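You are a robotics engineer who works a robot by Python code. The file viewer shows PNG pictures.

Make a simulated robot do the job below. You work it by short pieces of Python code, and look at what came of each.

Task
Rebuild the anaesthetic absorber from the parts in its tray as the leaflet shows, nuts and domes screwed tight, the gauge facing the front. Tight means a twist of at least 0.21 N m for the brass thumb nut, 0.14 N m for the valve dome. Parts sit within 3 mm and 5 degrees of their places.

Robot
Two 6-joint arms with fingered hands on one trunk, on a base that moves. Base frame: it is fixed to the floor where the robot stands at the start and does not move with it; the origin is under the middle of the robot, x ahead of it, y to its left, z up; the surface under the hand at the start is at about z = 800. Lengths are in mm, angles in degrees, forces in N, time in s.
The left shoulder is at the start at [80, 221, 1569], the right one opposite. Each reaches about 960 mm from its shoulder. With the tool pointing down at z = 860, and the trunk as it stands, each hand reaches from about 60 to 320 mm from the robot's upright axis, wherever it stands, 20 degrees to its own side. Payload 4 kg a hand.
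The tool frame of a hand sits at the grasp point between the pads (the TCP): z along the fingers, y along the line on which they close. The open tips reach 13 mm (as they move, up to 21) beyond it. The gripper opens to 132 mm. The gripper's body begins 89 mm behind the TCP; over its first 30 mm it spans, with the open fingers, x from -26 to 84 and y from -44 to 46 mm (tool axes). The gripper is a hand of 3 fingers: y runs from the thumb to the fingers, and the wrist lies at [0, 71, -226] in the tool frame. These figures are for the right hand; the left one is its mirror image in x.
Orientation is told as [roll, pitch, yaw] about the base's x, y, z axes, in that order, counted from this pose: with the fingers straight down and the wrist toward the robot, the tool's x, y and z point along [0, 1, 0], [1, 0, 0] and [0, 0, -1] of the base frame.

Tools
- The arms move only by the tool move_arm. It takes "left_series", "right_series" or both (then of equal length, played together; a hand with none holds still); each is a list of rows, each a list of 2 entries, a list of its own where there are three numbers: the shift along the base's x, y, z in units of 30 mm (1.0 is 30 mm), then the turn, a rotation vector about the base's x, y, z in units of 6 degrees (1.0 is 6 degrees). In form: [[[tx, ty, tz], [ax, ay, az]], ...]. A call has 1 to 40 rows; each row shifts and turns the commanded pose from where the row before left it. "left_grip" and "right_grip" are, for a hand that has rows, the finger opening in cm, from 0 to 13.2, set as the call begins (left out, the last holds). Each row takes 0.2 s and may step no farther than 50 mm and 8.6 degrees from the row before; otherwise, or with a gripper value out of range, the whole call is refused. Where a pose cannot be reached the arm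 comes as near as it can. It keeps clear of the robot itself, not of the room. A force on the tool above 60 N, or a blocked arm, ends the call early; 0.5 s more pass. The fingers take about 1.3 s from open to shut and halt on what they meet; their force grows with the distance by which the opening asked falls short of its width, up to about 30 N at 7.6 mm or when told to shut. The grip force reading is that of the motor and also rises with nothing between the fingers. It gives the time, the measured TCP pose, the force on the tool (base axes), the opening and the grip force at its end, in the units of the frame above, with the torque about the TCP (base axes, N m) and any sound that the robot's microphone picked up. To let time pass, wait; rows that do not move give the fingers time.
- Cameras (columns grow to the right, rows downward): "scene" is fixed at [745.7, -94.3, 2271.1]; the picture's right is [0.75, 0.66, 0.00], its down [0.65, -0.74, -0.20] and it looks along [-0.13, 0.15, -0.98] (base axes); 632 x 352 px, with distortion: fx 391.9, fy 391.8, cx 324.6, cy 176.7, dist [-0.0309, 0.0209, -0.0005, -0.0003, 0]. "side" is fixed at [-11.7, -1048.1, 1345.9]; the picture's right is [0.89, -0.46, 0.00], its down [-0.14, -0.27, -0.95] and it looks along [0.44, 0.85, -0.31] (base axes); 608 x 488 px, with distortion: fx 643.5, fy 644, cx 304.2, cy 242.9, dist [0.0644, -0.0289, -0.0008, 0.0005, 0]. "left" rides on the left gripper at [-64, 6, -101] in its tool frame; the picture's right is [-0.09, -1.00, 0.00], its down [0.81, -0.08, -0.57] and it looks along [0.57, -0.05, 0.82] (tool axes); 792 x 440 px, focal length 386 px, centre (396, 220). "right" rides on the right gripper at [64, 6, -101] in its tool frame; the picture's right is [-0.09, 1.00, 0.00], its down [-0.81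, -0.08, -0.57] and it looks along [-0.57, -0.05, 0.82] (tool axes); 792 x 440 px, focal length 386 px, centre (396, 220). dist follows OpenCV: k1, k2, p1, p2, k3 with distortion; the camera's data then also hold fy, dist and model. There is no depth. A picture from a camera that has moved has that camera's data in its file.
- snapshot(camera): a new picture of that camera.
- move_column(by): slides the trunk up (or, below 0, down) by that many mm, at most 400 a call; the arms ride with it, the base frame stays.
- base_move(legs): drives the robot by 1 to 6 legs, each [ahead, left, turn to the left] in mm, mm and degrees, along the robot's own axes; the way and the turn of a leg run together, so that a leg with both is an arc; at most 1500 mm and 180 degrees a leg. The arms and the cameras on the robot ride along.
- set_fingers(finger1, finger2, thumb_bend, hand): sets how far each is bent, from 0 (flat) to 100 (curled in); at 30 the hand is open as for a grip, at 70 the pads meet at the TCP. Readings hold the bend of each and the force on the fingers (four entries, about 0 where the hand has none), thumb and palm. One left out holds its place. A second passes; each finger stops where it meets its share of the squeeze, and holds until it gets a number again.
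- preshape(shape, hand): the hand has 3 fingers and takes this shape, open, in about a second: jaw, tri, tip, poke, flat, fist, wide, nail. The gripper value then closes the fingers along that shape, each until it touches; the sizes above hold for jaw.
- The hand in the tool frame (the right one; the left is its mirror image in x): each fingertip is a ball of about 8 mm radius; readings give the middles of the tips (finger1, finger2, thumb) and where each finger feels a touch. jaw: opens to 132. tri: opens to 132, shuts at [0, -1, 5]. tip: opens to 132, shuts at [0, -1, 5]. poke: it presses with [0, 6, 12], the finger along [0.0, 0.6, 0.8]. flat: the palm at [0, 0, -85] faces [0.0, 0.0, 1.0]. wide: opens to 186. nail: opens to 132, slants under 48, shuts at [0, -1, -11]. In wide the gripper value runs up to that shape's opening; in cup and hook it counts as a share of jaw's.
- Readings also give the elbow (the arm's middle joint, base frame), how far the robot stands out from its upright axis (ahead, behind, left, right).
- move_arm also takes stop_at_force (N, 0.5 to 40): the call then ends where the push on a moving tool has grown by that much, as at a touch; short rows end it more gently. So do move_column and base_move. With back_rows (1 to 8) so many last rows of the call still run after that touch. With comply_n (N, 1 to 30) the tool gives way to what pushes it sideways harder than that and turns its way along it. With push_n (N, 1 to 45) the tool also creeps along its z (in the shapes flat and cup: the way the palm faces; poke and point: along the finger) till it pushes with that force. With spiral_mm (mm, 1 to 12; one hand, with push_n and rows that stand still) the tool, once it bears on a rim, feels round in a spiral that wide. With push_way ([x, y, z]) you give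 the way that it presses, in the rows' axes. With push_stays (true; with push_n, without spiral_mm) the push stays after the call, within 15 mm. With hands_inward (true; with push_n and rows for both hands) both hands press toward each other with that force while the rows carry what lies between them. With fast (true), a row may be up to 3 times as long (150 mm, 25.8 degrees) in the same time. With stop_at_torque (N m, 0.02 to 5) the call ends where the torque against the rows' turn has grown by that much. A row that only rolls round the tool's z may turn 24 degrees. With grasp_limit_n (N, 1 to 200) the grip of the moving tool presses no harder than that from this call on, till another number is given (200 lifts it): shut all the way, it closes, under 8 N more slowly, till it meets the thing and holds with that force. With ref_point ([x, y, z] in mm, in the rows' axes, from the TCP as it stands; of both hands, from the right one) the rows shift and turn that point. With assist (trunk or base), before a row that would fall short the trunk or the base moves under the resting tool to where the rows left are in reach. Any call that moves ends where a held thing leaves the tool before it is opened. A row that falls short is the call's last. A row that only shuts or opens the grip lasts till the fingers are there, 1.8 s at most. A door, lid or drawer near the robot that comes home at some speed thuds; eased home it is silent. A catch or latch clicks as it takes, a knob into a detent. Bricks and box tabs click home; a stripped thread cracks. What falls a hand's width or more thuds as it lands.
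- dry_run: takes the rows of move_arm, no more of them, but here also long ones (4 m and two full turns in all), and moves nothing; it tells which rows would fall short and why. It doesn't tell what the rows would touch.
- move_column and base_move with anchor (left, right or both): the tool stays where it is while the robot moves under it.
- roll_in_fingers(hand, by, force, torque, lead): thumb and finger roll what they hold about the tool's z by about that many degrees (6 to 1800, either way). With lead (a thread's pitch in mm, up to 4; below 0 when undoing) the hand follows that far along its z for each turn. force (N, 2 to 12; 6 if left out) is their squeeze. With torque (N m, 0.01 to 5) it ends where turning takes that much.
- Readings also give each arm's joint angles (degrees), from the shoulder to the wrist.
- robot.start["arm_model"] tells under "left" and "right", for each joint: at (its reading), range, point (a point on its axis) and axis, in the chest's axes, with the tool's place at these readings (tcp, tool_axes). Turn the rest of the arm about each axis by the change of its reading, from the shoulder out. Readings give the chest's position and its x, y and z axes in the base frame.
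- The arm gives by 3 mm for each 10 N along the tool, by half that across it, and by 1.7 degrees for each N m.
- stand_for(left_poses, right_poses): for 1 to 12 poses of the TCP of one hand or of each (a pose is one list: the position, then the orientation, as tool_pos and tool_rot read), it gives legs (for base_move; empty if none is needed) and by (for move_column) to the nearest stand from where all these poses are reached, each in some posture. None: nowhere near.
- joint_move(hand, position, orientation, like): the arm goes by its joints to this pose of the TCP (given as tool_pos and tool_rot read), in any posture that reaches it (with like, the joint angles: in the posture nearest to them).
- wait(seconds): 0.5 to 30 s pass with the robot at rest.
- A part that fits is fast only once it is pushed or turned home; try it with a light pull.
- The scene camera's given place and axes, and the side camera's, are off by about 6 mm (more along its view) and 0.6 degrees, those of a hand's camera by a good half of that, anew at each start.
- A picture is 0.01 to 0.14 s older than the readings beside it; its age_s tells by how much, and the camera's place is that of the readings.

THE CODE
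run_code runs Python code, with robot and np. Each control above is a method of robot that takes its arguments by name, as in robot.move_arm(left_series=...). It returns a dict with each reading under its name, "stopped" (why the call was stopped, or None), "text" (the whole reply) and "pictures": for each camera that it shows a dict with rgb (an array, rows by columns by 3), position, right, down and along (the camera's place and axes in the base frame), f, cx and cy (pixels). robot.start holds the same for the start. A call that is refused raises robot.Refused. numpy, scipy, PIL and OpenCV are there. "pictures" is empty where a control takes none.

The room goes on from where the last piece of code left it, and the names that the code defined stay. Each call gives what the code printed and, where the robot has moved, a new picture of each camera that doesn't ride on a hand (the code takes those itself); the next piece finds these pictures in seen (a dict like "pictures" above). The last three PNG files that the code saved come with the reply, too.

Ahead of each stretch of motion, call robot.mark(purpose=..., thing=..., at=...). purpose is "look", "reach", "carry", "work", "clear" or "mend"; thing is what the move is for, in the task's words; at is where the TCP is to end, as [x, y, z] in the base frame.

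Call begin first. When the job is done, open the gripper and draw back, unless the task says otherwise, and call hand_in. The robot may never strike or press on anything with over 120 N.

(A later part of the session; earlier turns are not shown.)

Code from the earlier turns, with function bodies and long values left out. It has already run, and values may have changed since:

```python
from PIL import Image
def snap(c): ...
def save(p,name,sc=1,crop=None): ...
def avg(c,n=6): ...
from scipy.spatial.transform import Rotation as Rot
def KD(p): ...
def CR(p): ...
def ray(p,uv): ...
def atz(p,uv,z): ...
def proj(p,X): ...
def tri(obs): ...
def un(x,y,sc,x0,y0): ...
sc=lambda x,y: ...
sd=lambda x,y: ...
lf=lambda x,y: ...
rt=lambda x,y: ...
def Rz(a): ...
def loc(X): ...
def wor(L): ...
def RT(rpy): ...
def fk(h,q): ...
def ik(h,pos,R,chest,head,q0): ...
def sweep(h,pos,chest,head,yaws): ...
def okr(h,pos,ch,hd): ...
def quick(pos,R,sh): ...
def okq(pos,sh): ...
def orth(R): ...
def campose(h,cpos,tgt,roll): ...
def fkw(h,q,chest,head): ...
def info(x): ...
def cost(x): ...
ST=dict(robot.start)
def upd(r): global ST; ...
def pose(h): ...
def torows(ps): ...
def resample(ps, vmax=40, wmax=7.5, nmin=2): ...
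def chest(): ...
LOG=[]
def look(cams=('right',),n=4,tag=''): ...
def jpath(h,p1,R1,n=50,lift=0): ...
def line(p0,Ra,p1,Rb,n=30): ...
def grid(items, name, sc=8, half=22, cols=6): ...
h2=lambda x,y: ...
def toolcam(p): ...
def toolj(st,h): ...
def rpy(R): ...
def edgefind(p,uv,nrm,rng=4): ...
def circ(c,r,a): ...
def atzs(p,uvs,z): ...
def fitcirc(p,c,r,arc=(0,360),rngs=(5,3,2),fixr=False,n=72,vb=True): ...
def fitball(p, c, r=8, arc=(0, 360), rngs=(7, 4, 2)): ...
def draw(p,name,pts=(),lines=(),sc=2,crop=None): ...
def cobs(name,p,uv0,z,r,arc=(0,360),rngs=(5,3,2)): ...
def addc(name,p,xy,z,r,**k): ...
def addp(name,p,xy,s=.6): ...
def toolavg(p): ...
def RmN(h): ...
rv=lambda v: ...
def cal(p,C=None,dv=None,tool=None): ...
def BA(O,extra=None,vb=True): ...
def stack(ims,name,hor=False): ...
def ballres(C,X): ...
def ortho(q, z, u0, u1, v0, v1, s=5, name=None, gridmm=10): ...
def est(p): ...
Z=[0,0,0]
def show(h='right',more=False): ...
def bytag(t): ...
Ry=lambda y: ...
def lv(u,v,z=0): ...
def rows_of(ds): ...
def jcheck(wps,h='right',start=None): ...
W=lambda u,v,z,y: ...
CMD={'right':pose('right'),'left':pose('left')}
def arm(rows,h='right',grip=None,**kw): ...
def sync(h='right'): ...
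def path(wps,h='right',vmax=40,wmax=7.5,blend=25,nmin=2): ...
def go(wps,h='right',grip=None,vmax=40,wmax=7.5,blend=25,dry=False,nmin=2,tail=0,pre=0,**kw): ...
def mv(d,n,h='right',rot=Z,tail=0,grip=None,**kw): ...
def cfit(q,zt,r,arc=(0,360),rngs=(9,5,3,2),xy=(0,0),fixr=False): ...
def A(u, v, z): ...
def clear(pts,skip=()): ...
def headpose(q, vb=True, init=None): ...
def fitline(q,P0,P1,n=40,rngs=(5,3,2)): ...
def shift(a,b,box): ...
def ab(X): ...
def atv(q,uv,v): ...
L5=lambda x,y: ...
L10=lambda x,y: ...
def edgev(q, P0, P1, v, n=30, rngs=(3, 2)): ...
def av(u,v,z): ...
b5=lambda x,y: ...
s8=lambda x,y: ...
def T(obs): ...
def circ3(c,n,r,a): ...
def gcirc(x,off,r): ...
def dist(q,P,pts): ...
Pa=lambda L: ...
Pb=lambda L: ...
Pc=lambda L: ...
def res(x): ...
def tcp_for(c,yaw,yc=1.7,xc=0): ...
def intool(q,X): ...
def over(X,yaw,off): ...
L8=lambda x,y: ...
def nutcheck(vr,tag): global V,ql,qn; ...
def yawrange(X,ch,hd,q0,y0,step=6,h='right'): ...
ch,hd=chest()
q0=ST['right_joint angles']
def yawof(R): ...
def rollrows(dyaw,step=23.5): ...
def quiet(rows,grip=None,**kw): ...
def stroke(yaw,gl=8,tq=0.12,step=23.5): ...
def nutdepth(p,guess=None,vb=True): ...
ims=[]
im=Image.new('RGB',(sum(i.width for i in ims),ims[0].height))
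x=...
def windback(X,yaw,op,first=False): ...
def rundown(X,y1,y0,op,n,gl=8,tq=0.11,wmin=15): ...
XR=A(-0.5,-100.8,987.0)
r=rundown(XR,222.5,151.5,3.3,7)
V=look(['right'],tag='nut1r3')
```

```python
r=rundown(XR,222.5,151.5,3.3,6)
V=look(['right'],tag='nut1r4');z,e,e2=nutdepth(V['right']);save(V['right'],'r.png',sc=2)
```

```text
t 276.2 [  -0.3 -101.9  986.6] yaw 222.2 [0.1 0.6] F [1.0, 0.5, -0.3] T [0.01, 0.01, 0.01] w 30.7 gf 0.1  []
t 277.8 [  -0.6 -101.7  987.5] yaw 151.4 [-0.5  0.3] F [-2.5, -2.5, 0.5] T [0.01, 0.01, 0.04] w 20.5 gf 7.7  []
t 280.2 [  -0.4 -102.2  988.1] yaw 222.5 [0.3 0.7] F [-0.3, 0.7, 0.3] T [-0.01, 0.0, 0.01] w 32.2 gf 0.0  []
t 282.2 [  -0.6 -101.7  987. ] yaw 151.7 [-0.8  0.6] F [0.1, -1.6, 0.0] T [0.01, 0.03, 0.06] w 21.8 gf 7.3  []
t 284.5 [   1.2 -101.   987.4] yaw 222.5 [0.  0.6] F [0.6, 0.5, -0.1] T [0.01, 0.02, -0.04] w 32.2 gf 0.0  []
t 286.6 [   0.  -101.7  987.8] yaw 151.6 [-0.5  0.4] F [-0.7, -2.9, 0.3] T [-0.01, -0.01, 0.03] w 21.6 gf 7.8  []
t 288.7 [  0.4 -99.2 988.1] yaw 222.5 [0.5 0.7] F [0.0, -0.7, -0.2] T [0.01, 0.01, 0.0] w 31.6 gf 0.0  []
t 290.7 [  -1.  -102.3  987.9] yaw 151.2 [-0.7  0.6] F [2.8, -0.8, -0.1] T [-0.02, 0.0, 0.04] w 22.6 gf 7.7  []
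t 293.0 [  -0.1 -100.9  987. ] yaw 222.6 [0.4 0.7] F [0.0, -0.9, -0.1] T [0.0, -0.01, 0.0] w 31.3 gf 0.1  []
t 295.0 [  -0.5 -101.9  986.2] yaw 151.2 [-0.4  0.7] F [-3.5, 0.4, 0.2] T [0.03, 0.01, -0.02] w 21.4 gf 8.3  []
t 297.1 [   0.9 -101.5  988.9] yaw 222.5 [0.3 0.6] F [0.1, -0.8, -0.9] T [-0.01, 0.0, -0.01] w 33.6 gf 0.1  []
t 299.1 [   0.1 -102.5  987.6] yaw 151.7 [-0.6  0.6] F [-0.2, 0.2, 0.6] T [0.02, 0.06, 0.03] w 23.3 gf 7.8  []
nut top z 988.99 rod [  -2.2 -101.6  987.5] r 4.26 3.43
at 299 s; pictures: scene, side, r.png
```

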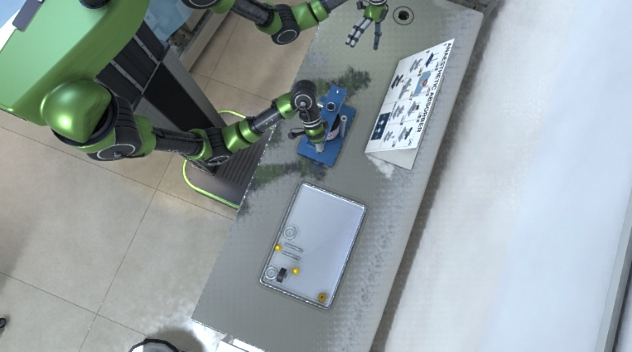

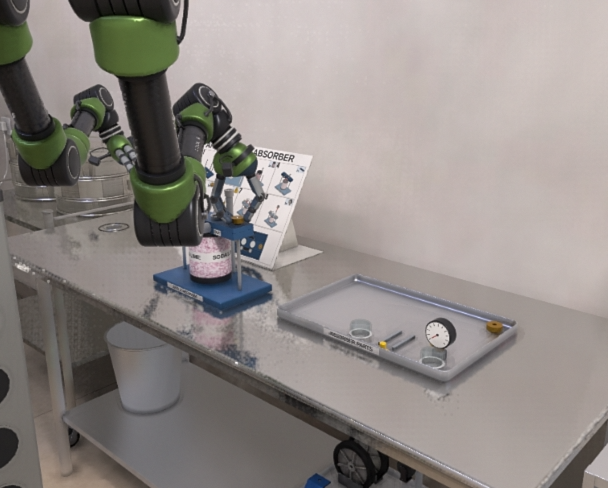

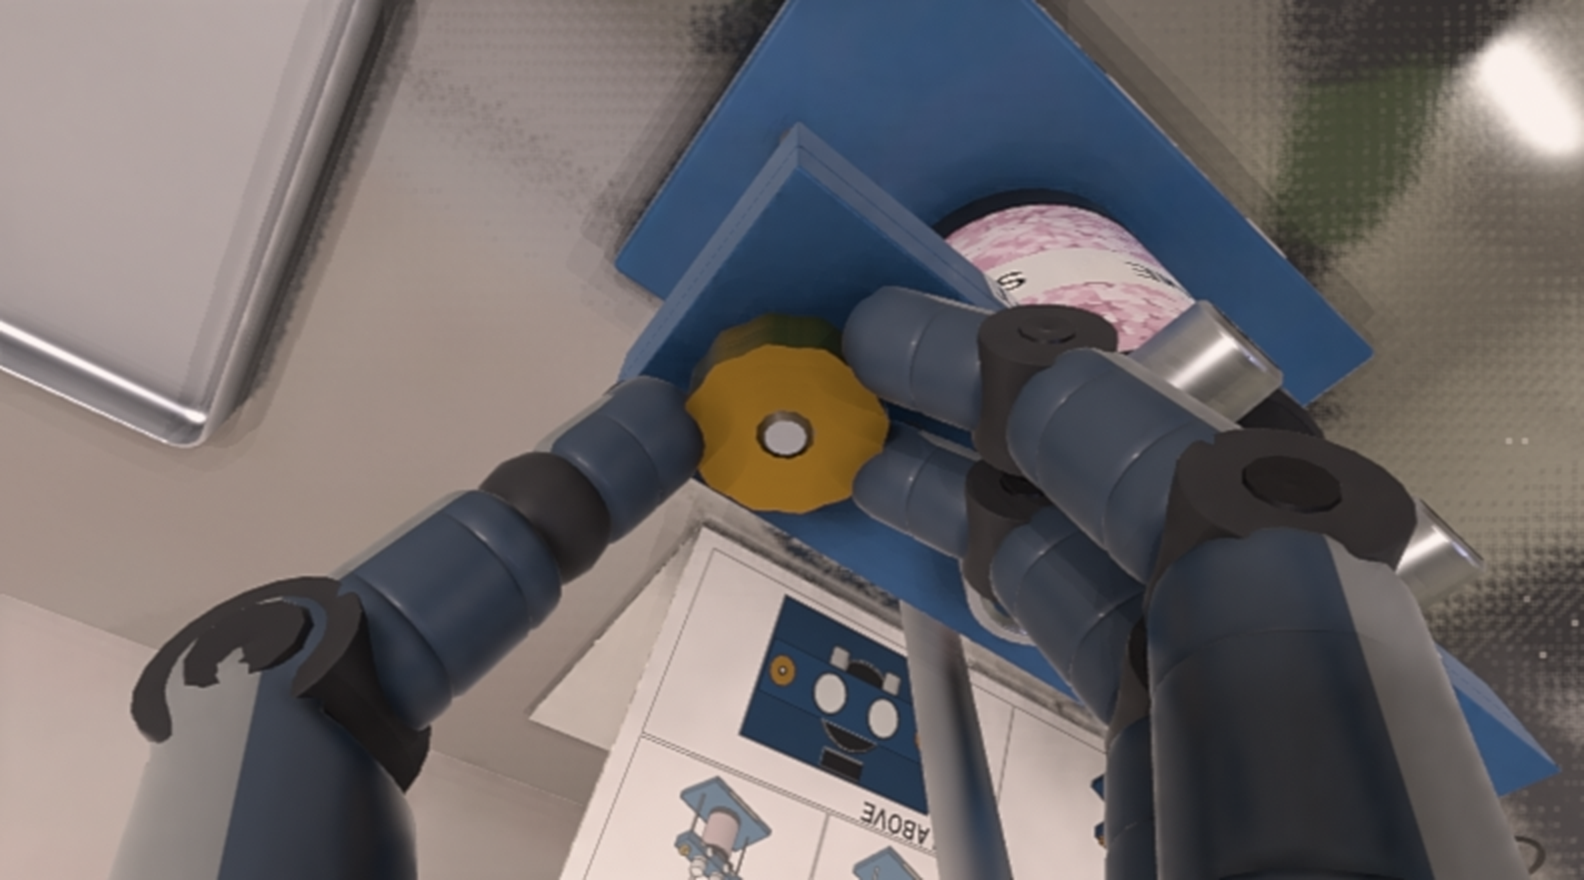

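```python
XR=A(-0.6,-100.8,985.9)
r=rundown(XR,222.5,151.5,3.3,5)
V=look(['right','left'],tag='nut1r5');save(V['right'],'r.png',sc=2);draw(V['left'],'l.png',sc=8,crop=(150,60,290,170))
```

```text
t 301.3 [  -0.6 -100.8  985.1] yaw 222.5 [ 0.5 -0.1] F [-0.1, -0.3, 0.0] T [-0.02, 0.02, 0.01] w 33.5 gf 0.0  []
t 303.3 [  -0.3 -100.4  986.3] yaw 151.3 [0.  0.8] F [1.1, -1.4, -0.2] T [0.04, -0.02, 0.02] w 21.5 gf 8.2  []
t 305.4 [ -1.1 -99.9 984.6] yaw 222.5 [0.8 0. ] F [0.8, 0.0, 0.6] T [0.03, -0.02, -0.01] w 32.8 gf 0.2  []
t 307.6 [  -0.2 -102.1  984.9] yaw 151.5 [-0.2  0.7] F [2.7, 0.4, 0.0] T [0.04, 0.03, 0.02] w 22.1 gf 7.9  []
t 309.8 [  -1.6 -100.3  986.6] yaw 222.4 [0.8 0.3] F [0.4, 0.0, 0.3] T [0.0, -0.05, 0.0] w 33.2 gf 0.0  []
t 311.6 [  -0.1 -101.9  983.6] yaw 151.6 [0.1 0.7] F [1.4, -1.4, -0.1] T [-0.05, 0.03, 0.04] w 22.1 gf 8.3  []
t 313.8 [ -0.6 -99.4 984.9] yaw 222.5 [0.6 0.3] F [0.6, -0.7, -0.8] T [0.01, 0.01, 0.0] w 32.7 gf 0.0  []
t 315.6 [   0.9 -101.5  985.3] yaw 151.5 [-0.2  0.7] F [1.1, -2.0, 0.0] T [0.03, 0.03, 0.03] w 21.1 gf 8.2  []
t 317.8 [  0.7 -98.9 985.1] yaw 222.5 [0.7 0.5] F [-0.1, -0.4, -0.6] T [0.01, 0.02, 0.03] w 32.0 gf 0.1  []
t 319.8 [   0.2 -100.3  984.8] yaw 151.5 [-0.1  0.8] F [2.7, -1.1, -0.3] T [0.03, 0.0, 0.04] w 20.2 gf 7.7  []
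at 320 s; pictures: scene, side, r.png, l.png
```

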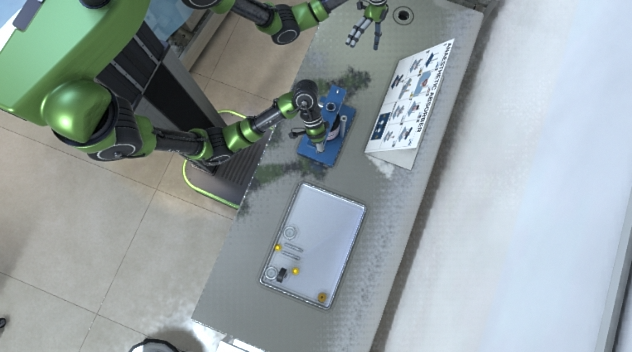

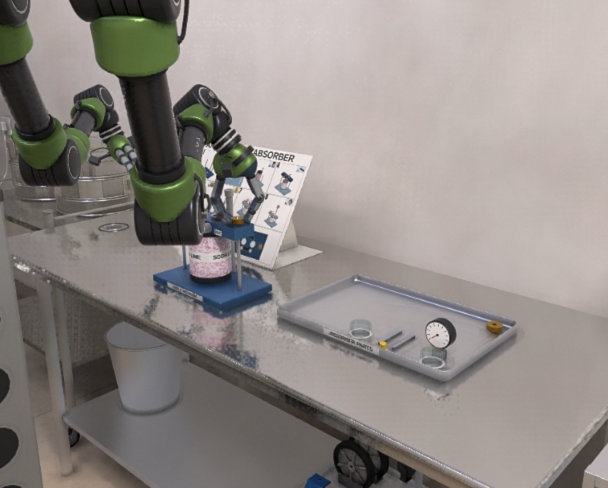

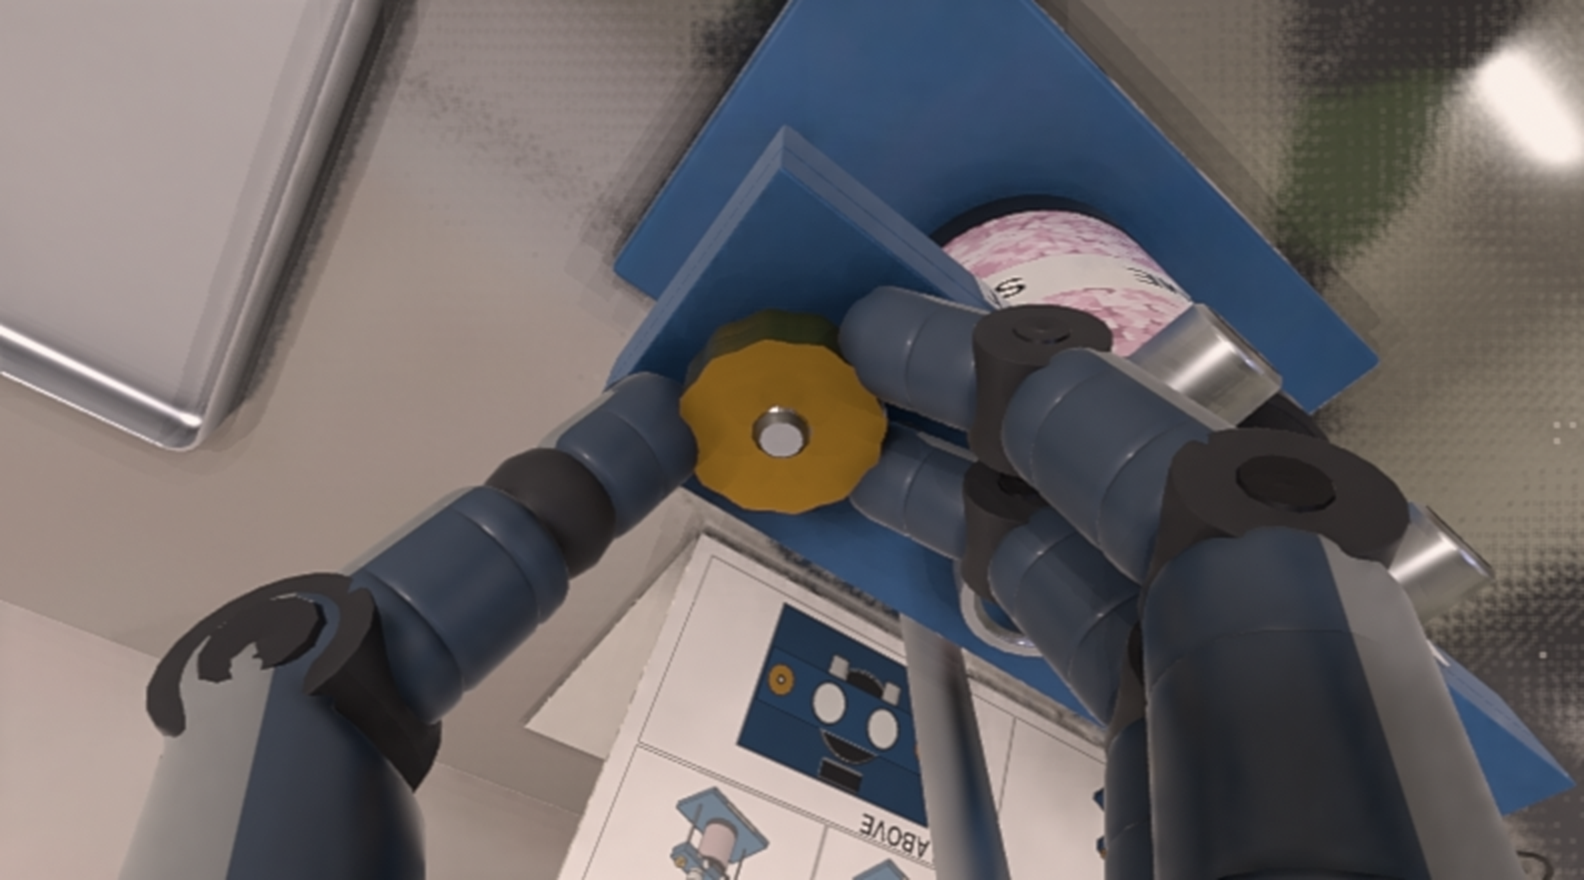

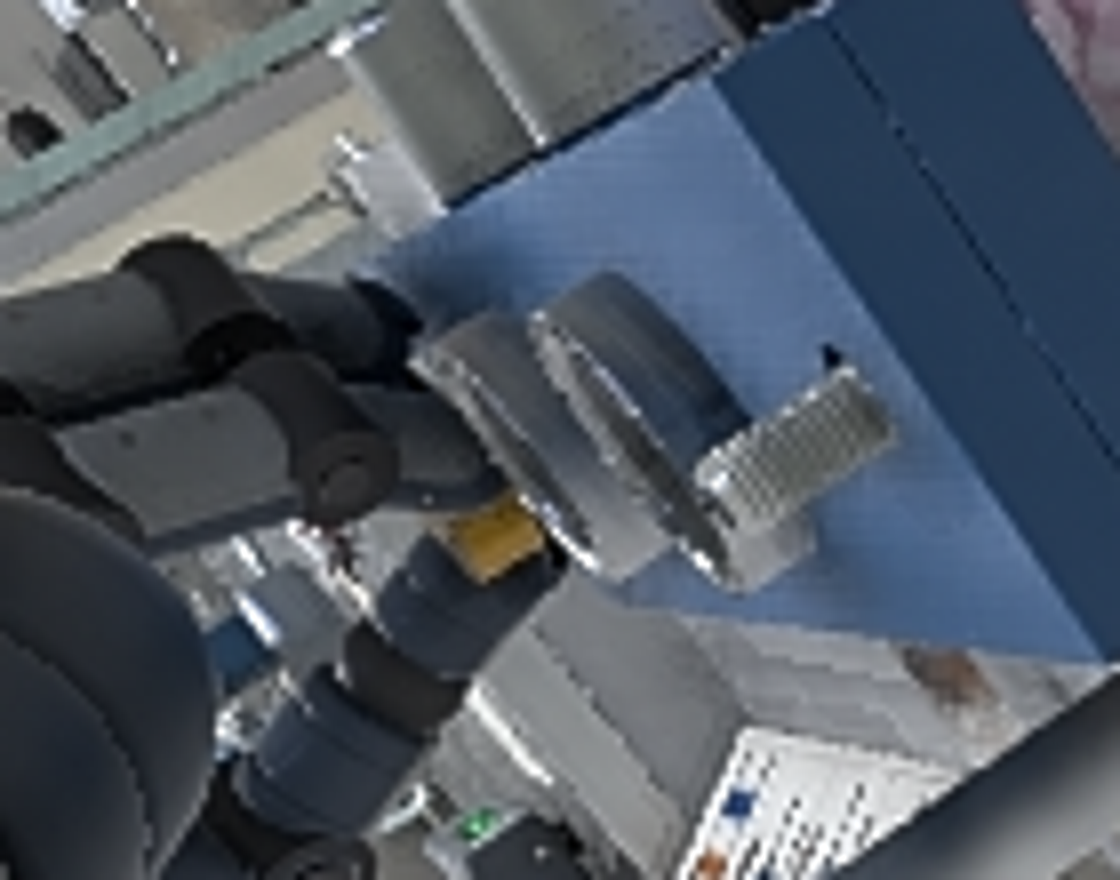

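```python
a=bytag('nut1r2')['left'];b=V['left']
for n,box in [('post',(222,178,256,206)),('head end',(250,55,320,140)),('rod',(238,104,262,126)),('seat L',(215,90,235,112)),('can',(275,25,330,55)),('base',(380,60,420,105))]:
    print(n,shift(a,b,box).round(2))
r=rundown(XR,222.5,151.5,3.3,3)
V=look(['right','left'],tag='nut1r6');save(V['right'],'r.png',sc=2);draw(V['left'],'l.png',sc=8,crop=(150,60,290,170))
```

```text
post [-0.04 -0.14]
head end [-1.07 -0.19]
rod [-0.61 -0.03]
seat L [0.23 0.85]
can [-0.37  0.13]
base [0.17 0.01]
t 321.9 [ -1.1 -99.2 985.6] yaw 222.5 [0.9 0.5] F [0.5, -0.4, -0.4] T [0.06, -0.02, 0.02] w 32.9 gf 0.0  []
t 323.9 [  0.  -99.2 984.9] yaw 151.3 [0.1 0.7] F [1.3, -1.0, 0.4] T [-0.03, 0.03, 0.03] w 21.5 gf 5.9  []
t 325.9 [  -1.4 -100.2  985.7] yaw 222.5 [0.7 0.1] F [0.4, 0.1, 0.0] T [0.0, 0.02, 0.03] w 31.9 gf 0.0  []
t 328.2 [  -0.9 -102.   985.1] yaw 151.5 [-0.2  0.8] F [4.4, -1.3, -0.3] T [0.01, -0.05, 0.04] w 20.7 gf 8.1  []
t 331.1 [  -0.7 -100.1  984.6] yaw 222.5 [1.  0.4] F [-0.9, 0.2, 0.8] T [-0.01, 0.01, 0.0] w 33.0 gf 0.0  []
t 332.9 [  -1.1 -100.   985. ] yaw 151.3 [-0.1  0.9] F [1.1, 0.3, -1.1] T [-0.01, 0.06, 0.02] w 22.3 gf 6.1  []
at 333 s; pictures: scene, side, r.png, l.png
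```

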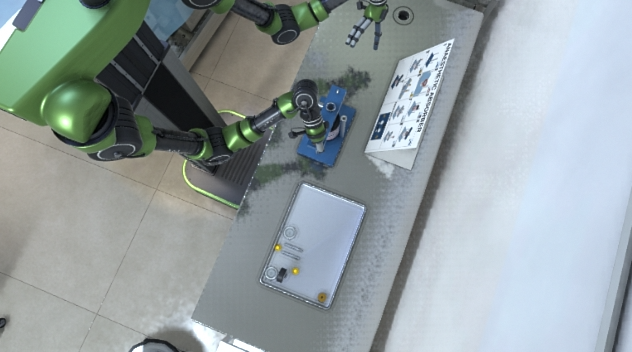

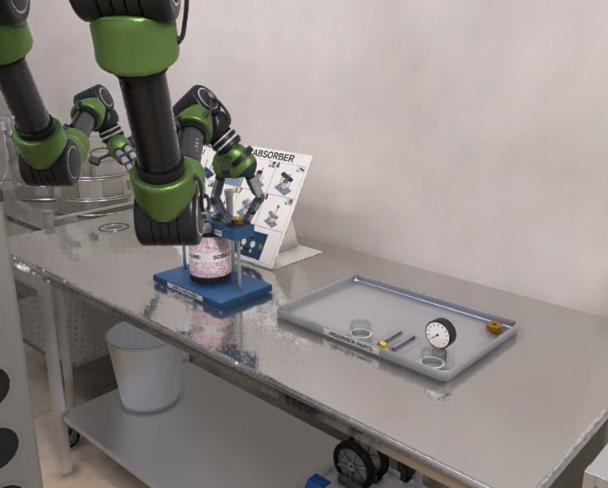

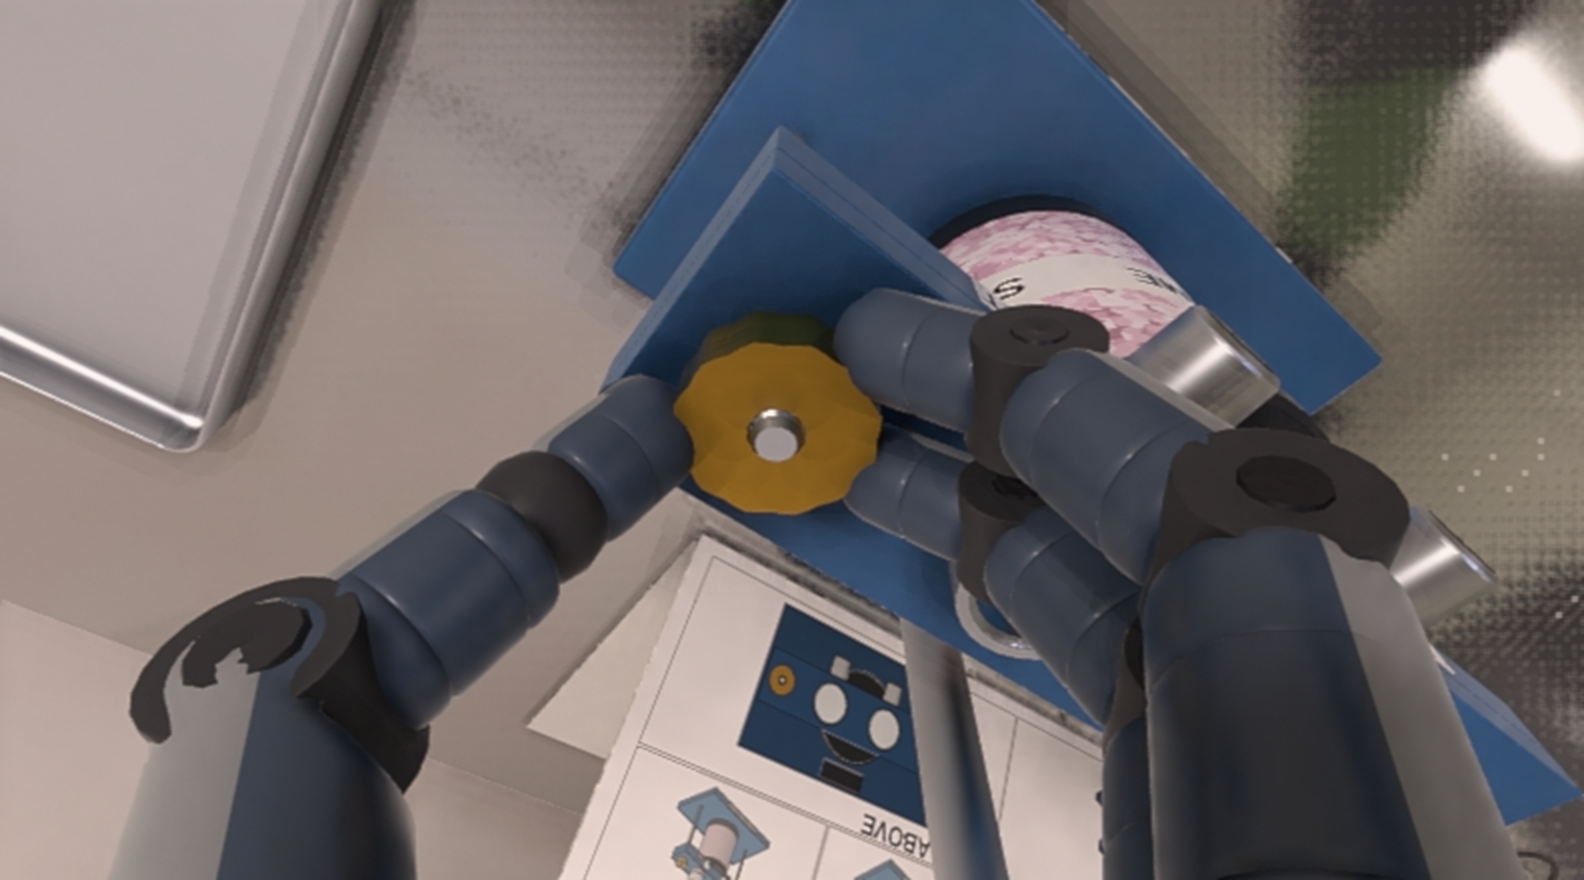

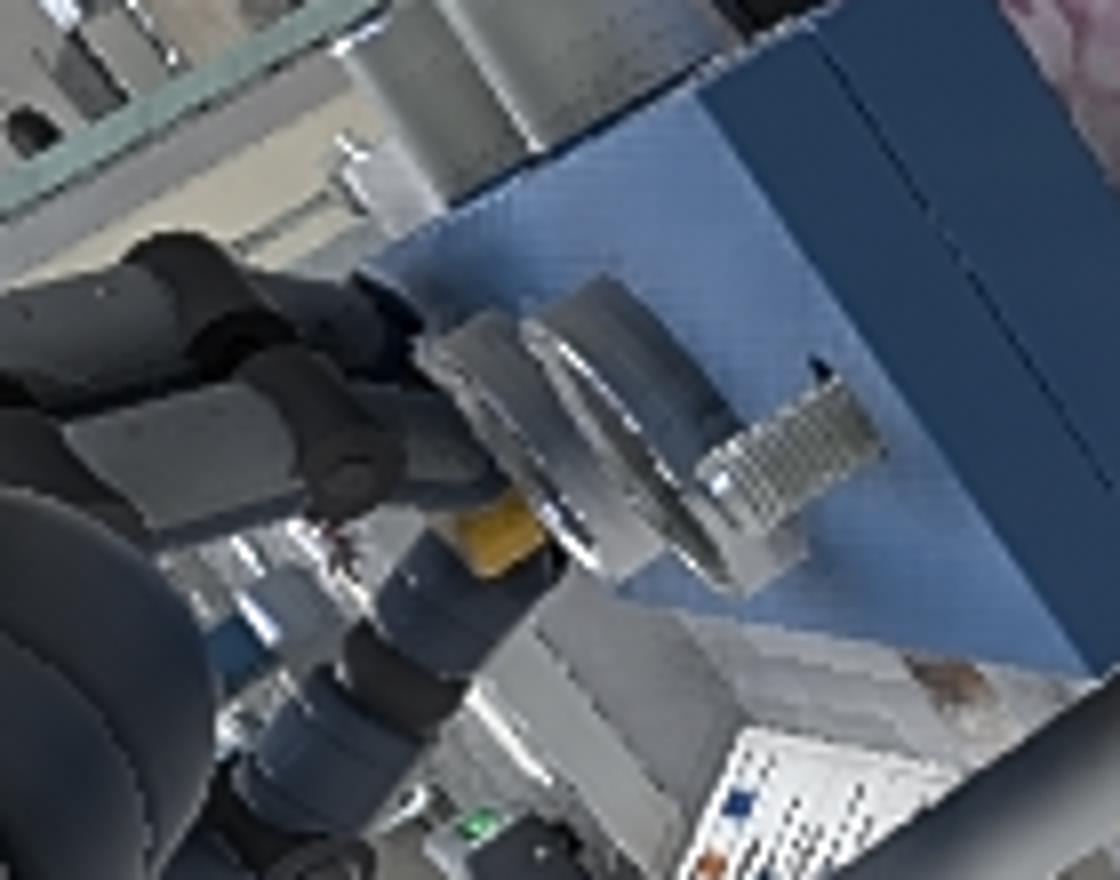

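```python
a=bytag('nut1r2')['left']
for tg in ('nut1r5','nut1r6'):
    b=bytag(tg)['left'];q=cal(b);print(tg)
    for n,box,v in [('post',(222,178,256,206),0),('head end',(250,55,320,140),120),('seat L',(215,90,240,112),38),('port L',(205,45,235,75),38),('can label',(295,20,322,42),48),('can cap',(226,42,246,62),0),('can bottom',(365,50,385,95),48),('base',(380,60,420,105),100)]:
        try:
            s=shift(a,b,box);c=np.array([(box[0]+box[2])/2,(box[1]+box[3])/2]);print('  ',n,s.round(2),(atv(q,c+s,v)-atv(q,c,v)).round(2))
        except Exception as e: print(n,'fail')
for tg in ('headrel','nut1r2','nut1r5','nut1r6'):
    q=cal(bytag(tg)['left'],tool=cal(bytag('nut1r2')['left'])['T'])
    z0=970.5+(2 if tg=='nut1r6' else 0)
    t_=edgev(q,(-26,z0),(22,z0),120,rngs=(4,2));b_=edgev(q,(-26,z0-26),(22,z0-26),120,rngs=(4,2))
    print(tg,t_[0].round(2),t_[1].round(2),b_[0].round(2),b_[1].round(2))
draw(V['left'],'l.png',sc=5,crop=(110,20,420,270))
```

```text
nut1r5
   post [-0.04 -0.14] [-0.13  0.   -0.05]
   head end [-1.07 -0.19] [-0.48 -0.    0.57]
   seat L [0.22 0.82] [0.61 0.   0.26]
   port L [-0.51  0.41] [0.07 0.   0.53]
   can label [-0.24  0.07] [-0.05  0.    0.23]
   can cap [-0.24  0.37] [0.16 0.   0.38]
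   can bottom [0.13 0.16] [ 0.2   0.   -0.05]
   base [0.17 0.01] [ 0.09  0.   -0.15]
nut1r6
   post [-0.   -0.13] [-0.1   0.   -0.08]
   head end [-2.6   1.08] [-0.34  0.    1.98]
   seat L [0.26 1.99] [1.36 0.   0.8 ]
   port L [-1.19  1.01] [0.19 0.   1.27]
   can label [-0.53 -0.02] [-0.22  0.    0.43]
   can cap [-0.47  0.53] [0.17 0.   0.63]
   can bottom [0.03 0.11] [0.1  0.   0.03]
   base [0.34 0.02] [ 0.19  0.   -0.3 ]
headrel [-26.  970.5] [ 22.   970.92] [-26.   944.82] [ 22.   945.37]
nut1r2 [-26.   970.42] [ 22.   970.74] [-26.   944.58] [ 22.   945.06]
nut1r5 [-26.   971.14] [ 22.   971.27] [-26.   945.43] [ 22.   945.67]
nut1r6 [-26.   972.79] [ 22.   972.97] [-26.   947.01] [ 22.  947.3]
at 333 s; pictures: l.png
```

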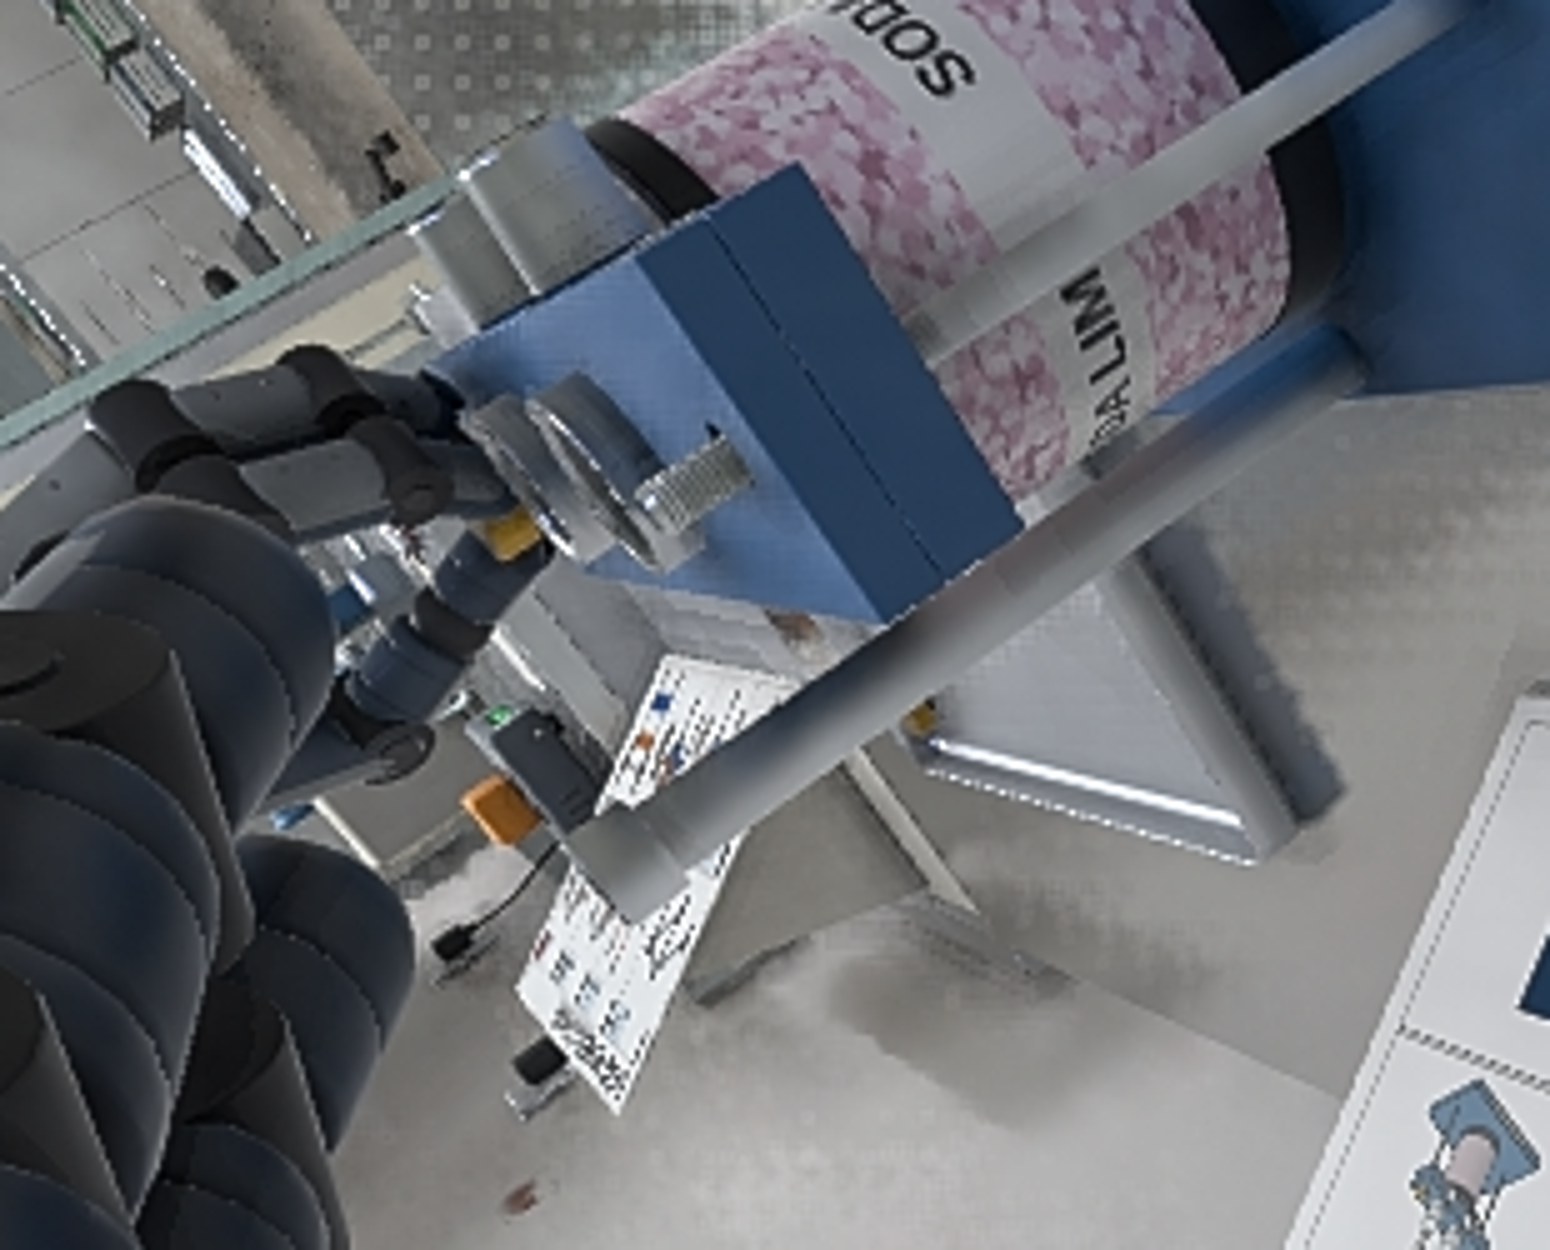

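```python
robot.mark(purpose='mend',thing='brass thumb nut',at=XR.round().tolist())
r=quiet(rollrows(222.5-yawof(CMD['right'][1]),24))
for i in range(2):
    r=windback(XR,151.5,3.3);r=stroke(222.5,8,0.2,24)
V=look(['right','left'],tag='nut1r7')
def headz(p):
    q=cal(p,tool=cal(bytag('nut1r2')['left'])['T']);t_=edgev(q,(-26,971),(22,971),120,rngs=(4,2));b_=edgev(q,(-26,945),(22,945),120,rngs=(4,2))
    print('left end top',t_[0].round(2),t_[1].round(2),'bottom',b_[0].round(2),b_[1].round(2),'post shift',shift(bytag('nut1r2')['left'],p,(222,178,256,206)).round(2))
headz(V['left'])
```

```text
t 334.3 [  -1.4 -100.7  985.1] yaw 222.5 [0.9 0.4] F [-0.6, 0.6, 0.0] T [0.01, -0.01, -0.01] w 22.3 gf 5.7  []
t 336.8 [  -1.6 -102.   986.9] yaw 151.3 [-0.9  0.5] F [-0.5, 0.1, 0.4] T [0.05, -0.02, 0.0] w 32.0 gf 0.1  []
t 338.8 [  -1.1 -101.6  987. ] yaw 222.6 [0.3 0.9] F [1.8, -2.0, 0.0] T [-0.02, 0.02, -0.06] w 22.0 gf 8.2  []
t 341.3 [ -0.1 -99.4 984.2] yaw 151.4 [-1.5 -0.7] F [0.6, -0.1, -0.3] T [0.04, 0.0, 0.01] w 33.5 gf 0.0  []
t 343.2 [ -0.3 -98.8 983.9] yaw 222.6 [-1.1  0.9] F [-1.7, 1.3, -0.2] T [0.01, 0.01, -0.05] w 22.9 gf 7.4  []
left end top [-26.   970.67] [ 22.   971.16] bottom [-26.   945.07] [ 22.  945.6] post shift [ 0.23 -0.02]
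at 343 s; pictures: scene, side
```

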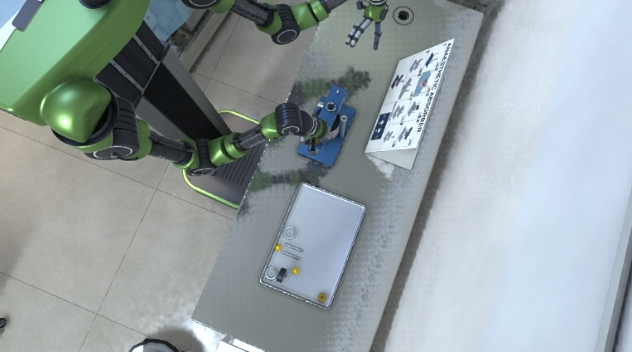

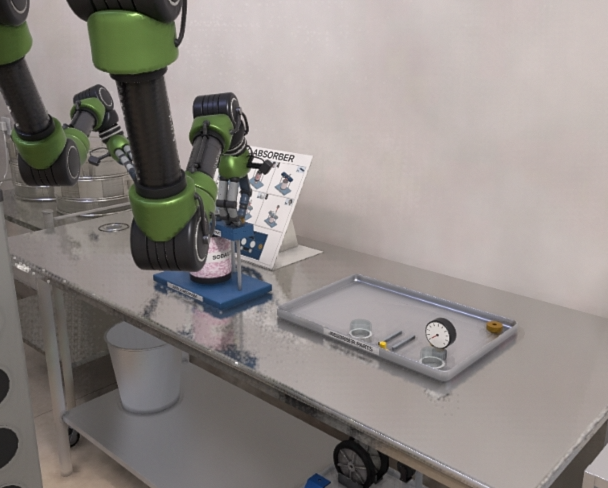

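```python
cands=[]
for i,l in enumerate(LOG):
    if 'right' in l:
        q=cal(l['right']);X=wor(np.array([228,-584,819.5]));uv=proj(q,X)[0];d=(X-q['position'])@q['along']
        if 25<uv[0]<770 and 15<uv[1]<425 and 0<d<330:
            try:
                c,r_,e=fitcirc(q,X,4.25,rngs=(6,3,2),vb=False);print(i,l['tag'],uv.round(),round(d),loc(q['position']).round(),loc(c).round(1),round(r_,2))
            except Exception as ex: pass
```

```text
3 overring [335. 106.] 318 [ 118. -613. 1135.] [ 227.8 -583.9  819.5] 4.15
4 overring2 [297. 200.] 195 [ 118. -613.  987.] [ 228.  -584.1  819.5] 4.18
5 ringnear [246. 273.] 141 [ 123. -618.  925.] [ 227.5 -583.2  819.5] 4.2
6 ringdown [227. 297.] 130 [ 123. -616.  912.] [ 227.6 -583.4  819.5] 4.28
7 ringheld [241. 272.] 139 [ 124. -616.  924.] [ 227.6 -583.9  819.5] 3.89
8 nailopen [255. 236.] 157 [ 122. -615.  946.] [ 227.7 -583.3  819.5] 4.23
9 nail2 [184. 265.] 148 [ 102. -601.  932.] [ 228.9 -582.7  819.5] 4.22
10 nail48 [239. 279.] 138 [ 122. -617.  920.] [ 171.2 -553.7  819.5] 70.32
11 naildown [205. 324.] 122 [ 118. -614.  900.] [ 228.  -584.   819.5] 4.94
12 naildown2 [214. 327.] 121 [ 121. -617.  899.] [ 229.2 -583.6  819.5] 4.66
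13 jaw2 [250. 252.] 151 [ 122. -616.  937.] [ 229.1 -583.7  819.5] 5.23
14 jaw2down [230. 295.] 129 [ 124. -616.  912.] [ 228.2 -583.5  819.5] 4.26
15 jaw2closed [231. 295.] 130 [ 124. -615.  912.] [ 226.1 -584.7  819.5] 4.18
16 ringheld [234. 281.] 137 [ 122. -616.  920.] [ 228.9 -583.9  819.5] 3.66
17 jaw3closed [231. 295.] 131 [ 123. -616.  913.] [ 228.2 -582.9  819.5] 3.92
18 ringheld2 [233. 287.] 134 [ 122. -616.  917.] [ 227.5 -583.7  819.5] 4.77
19 flat [258. 237.] 159 [ 122. -616.  947.] [ 228.1 -583.5  819.5] 4.25
20 flat [258. 238.] 159 [ 122. -616.  947.] [ 228.  -583.5  819.5] 4.23
21 back [258. 238.] 159 [ 122. -616.  947.] [ 228.4 -586.   819.5] 7.23
22 naildown3 [218. 322.] 122 [ 122. -617.  903.] [ 228.2 -584.3  819.5] 5.3
23 naildown4 [207. 322.] 120 [ 121. -613.  900.] [ 229.3 -583.3  819.5] 4.63
24 nailclosed [203. 323.] 119 [ 121. -613.  900.] [ 229.7 -582.1  819.5] 4.66
25 ringheld3 [233. 270.] 140 [ 121. -614.  925.] [ 231.4 -585.8  819.5] 2.22
54 overnut1 [ 69. 226.] 220 [   5. -557.  999.] [ 228.4 -582.4  819.5] 4.15
59 nut1moved [ 29. 170.] 124 [  98. -563.  931.] [ 229.3 -583.2  819.5] 4.31
62 nut1held2 [ 47. 166.] 130 [  98. -564.  937.] [ 229.3 -584.1  819.5] 4.32
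at 343 s; pictures: none, as the robot has not moved
```

```python
ortho(cal(LOG[4]['right']),821,190,280,-640,-540,10,'a.png');ortho(cal(LOG[19]['right']),821,190,280,-640,-540,10,'b.png');ortho(cal(LOG[54]['right']),821,190,280,-640,-540,10,'c.png')
a=[Image.open(n) for n in ('a.png','b.png','c.png')]
im=Image.new('RGB',(2000,900));im.paste(a[0],(0,0));im.paste(a[2],(1000,0));im.save('d.png')
draw(LOG[4]['right'],'e.png',sc=6,crop=(190,110,400,290))
```

```text
at 343 s; pictures: c.png, d.png, e.png
```

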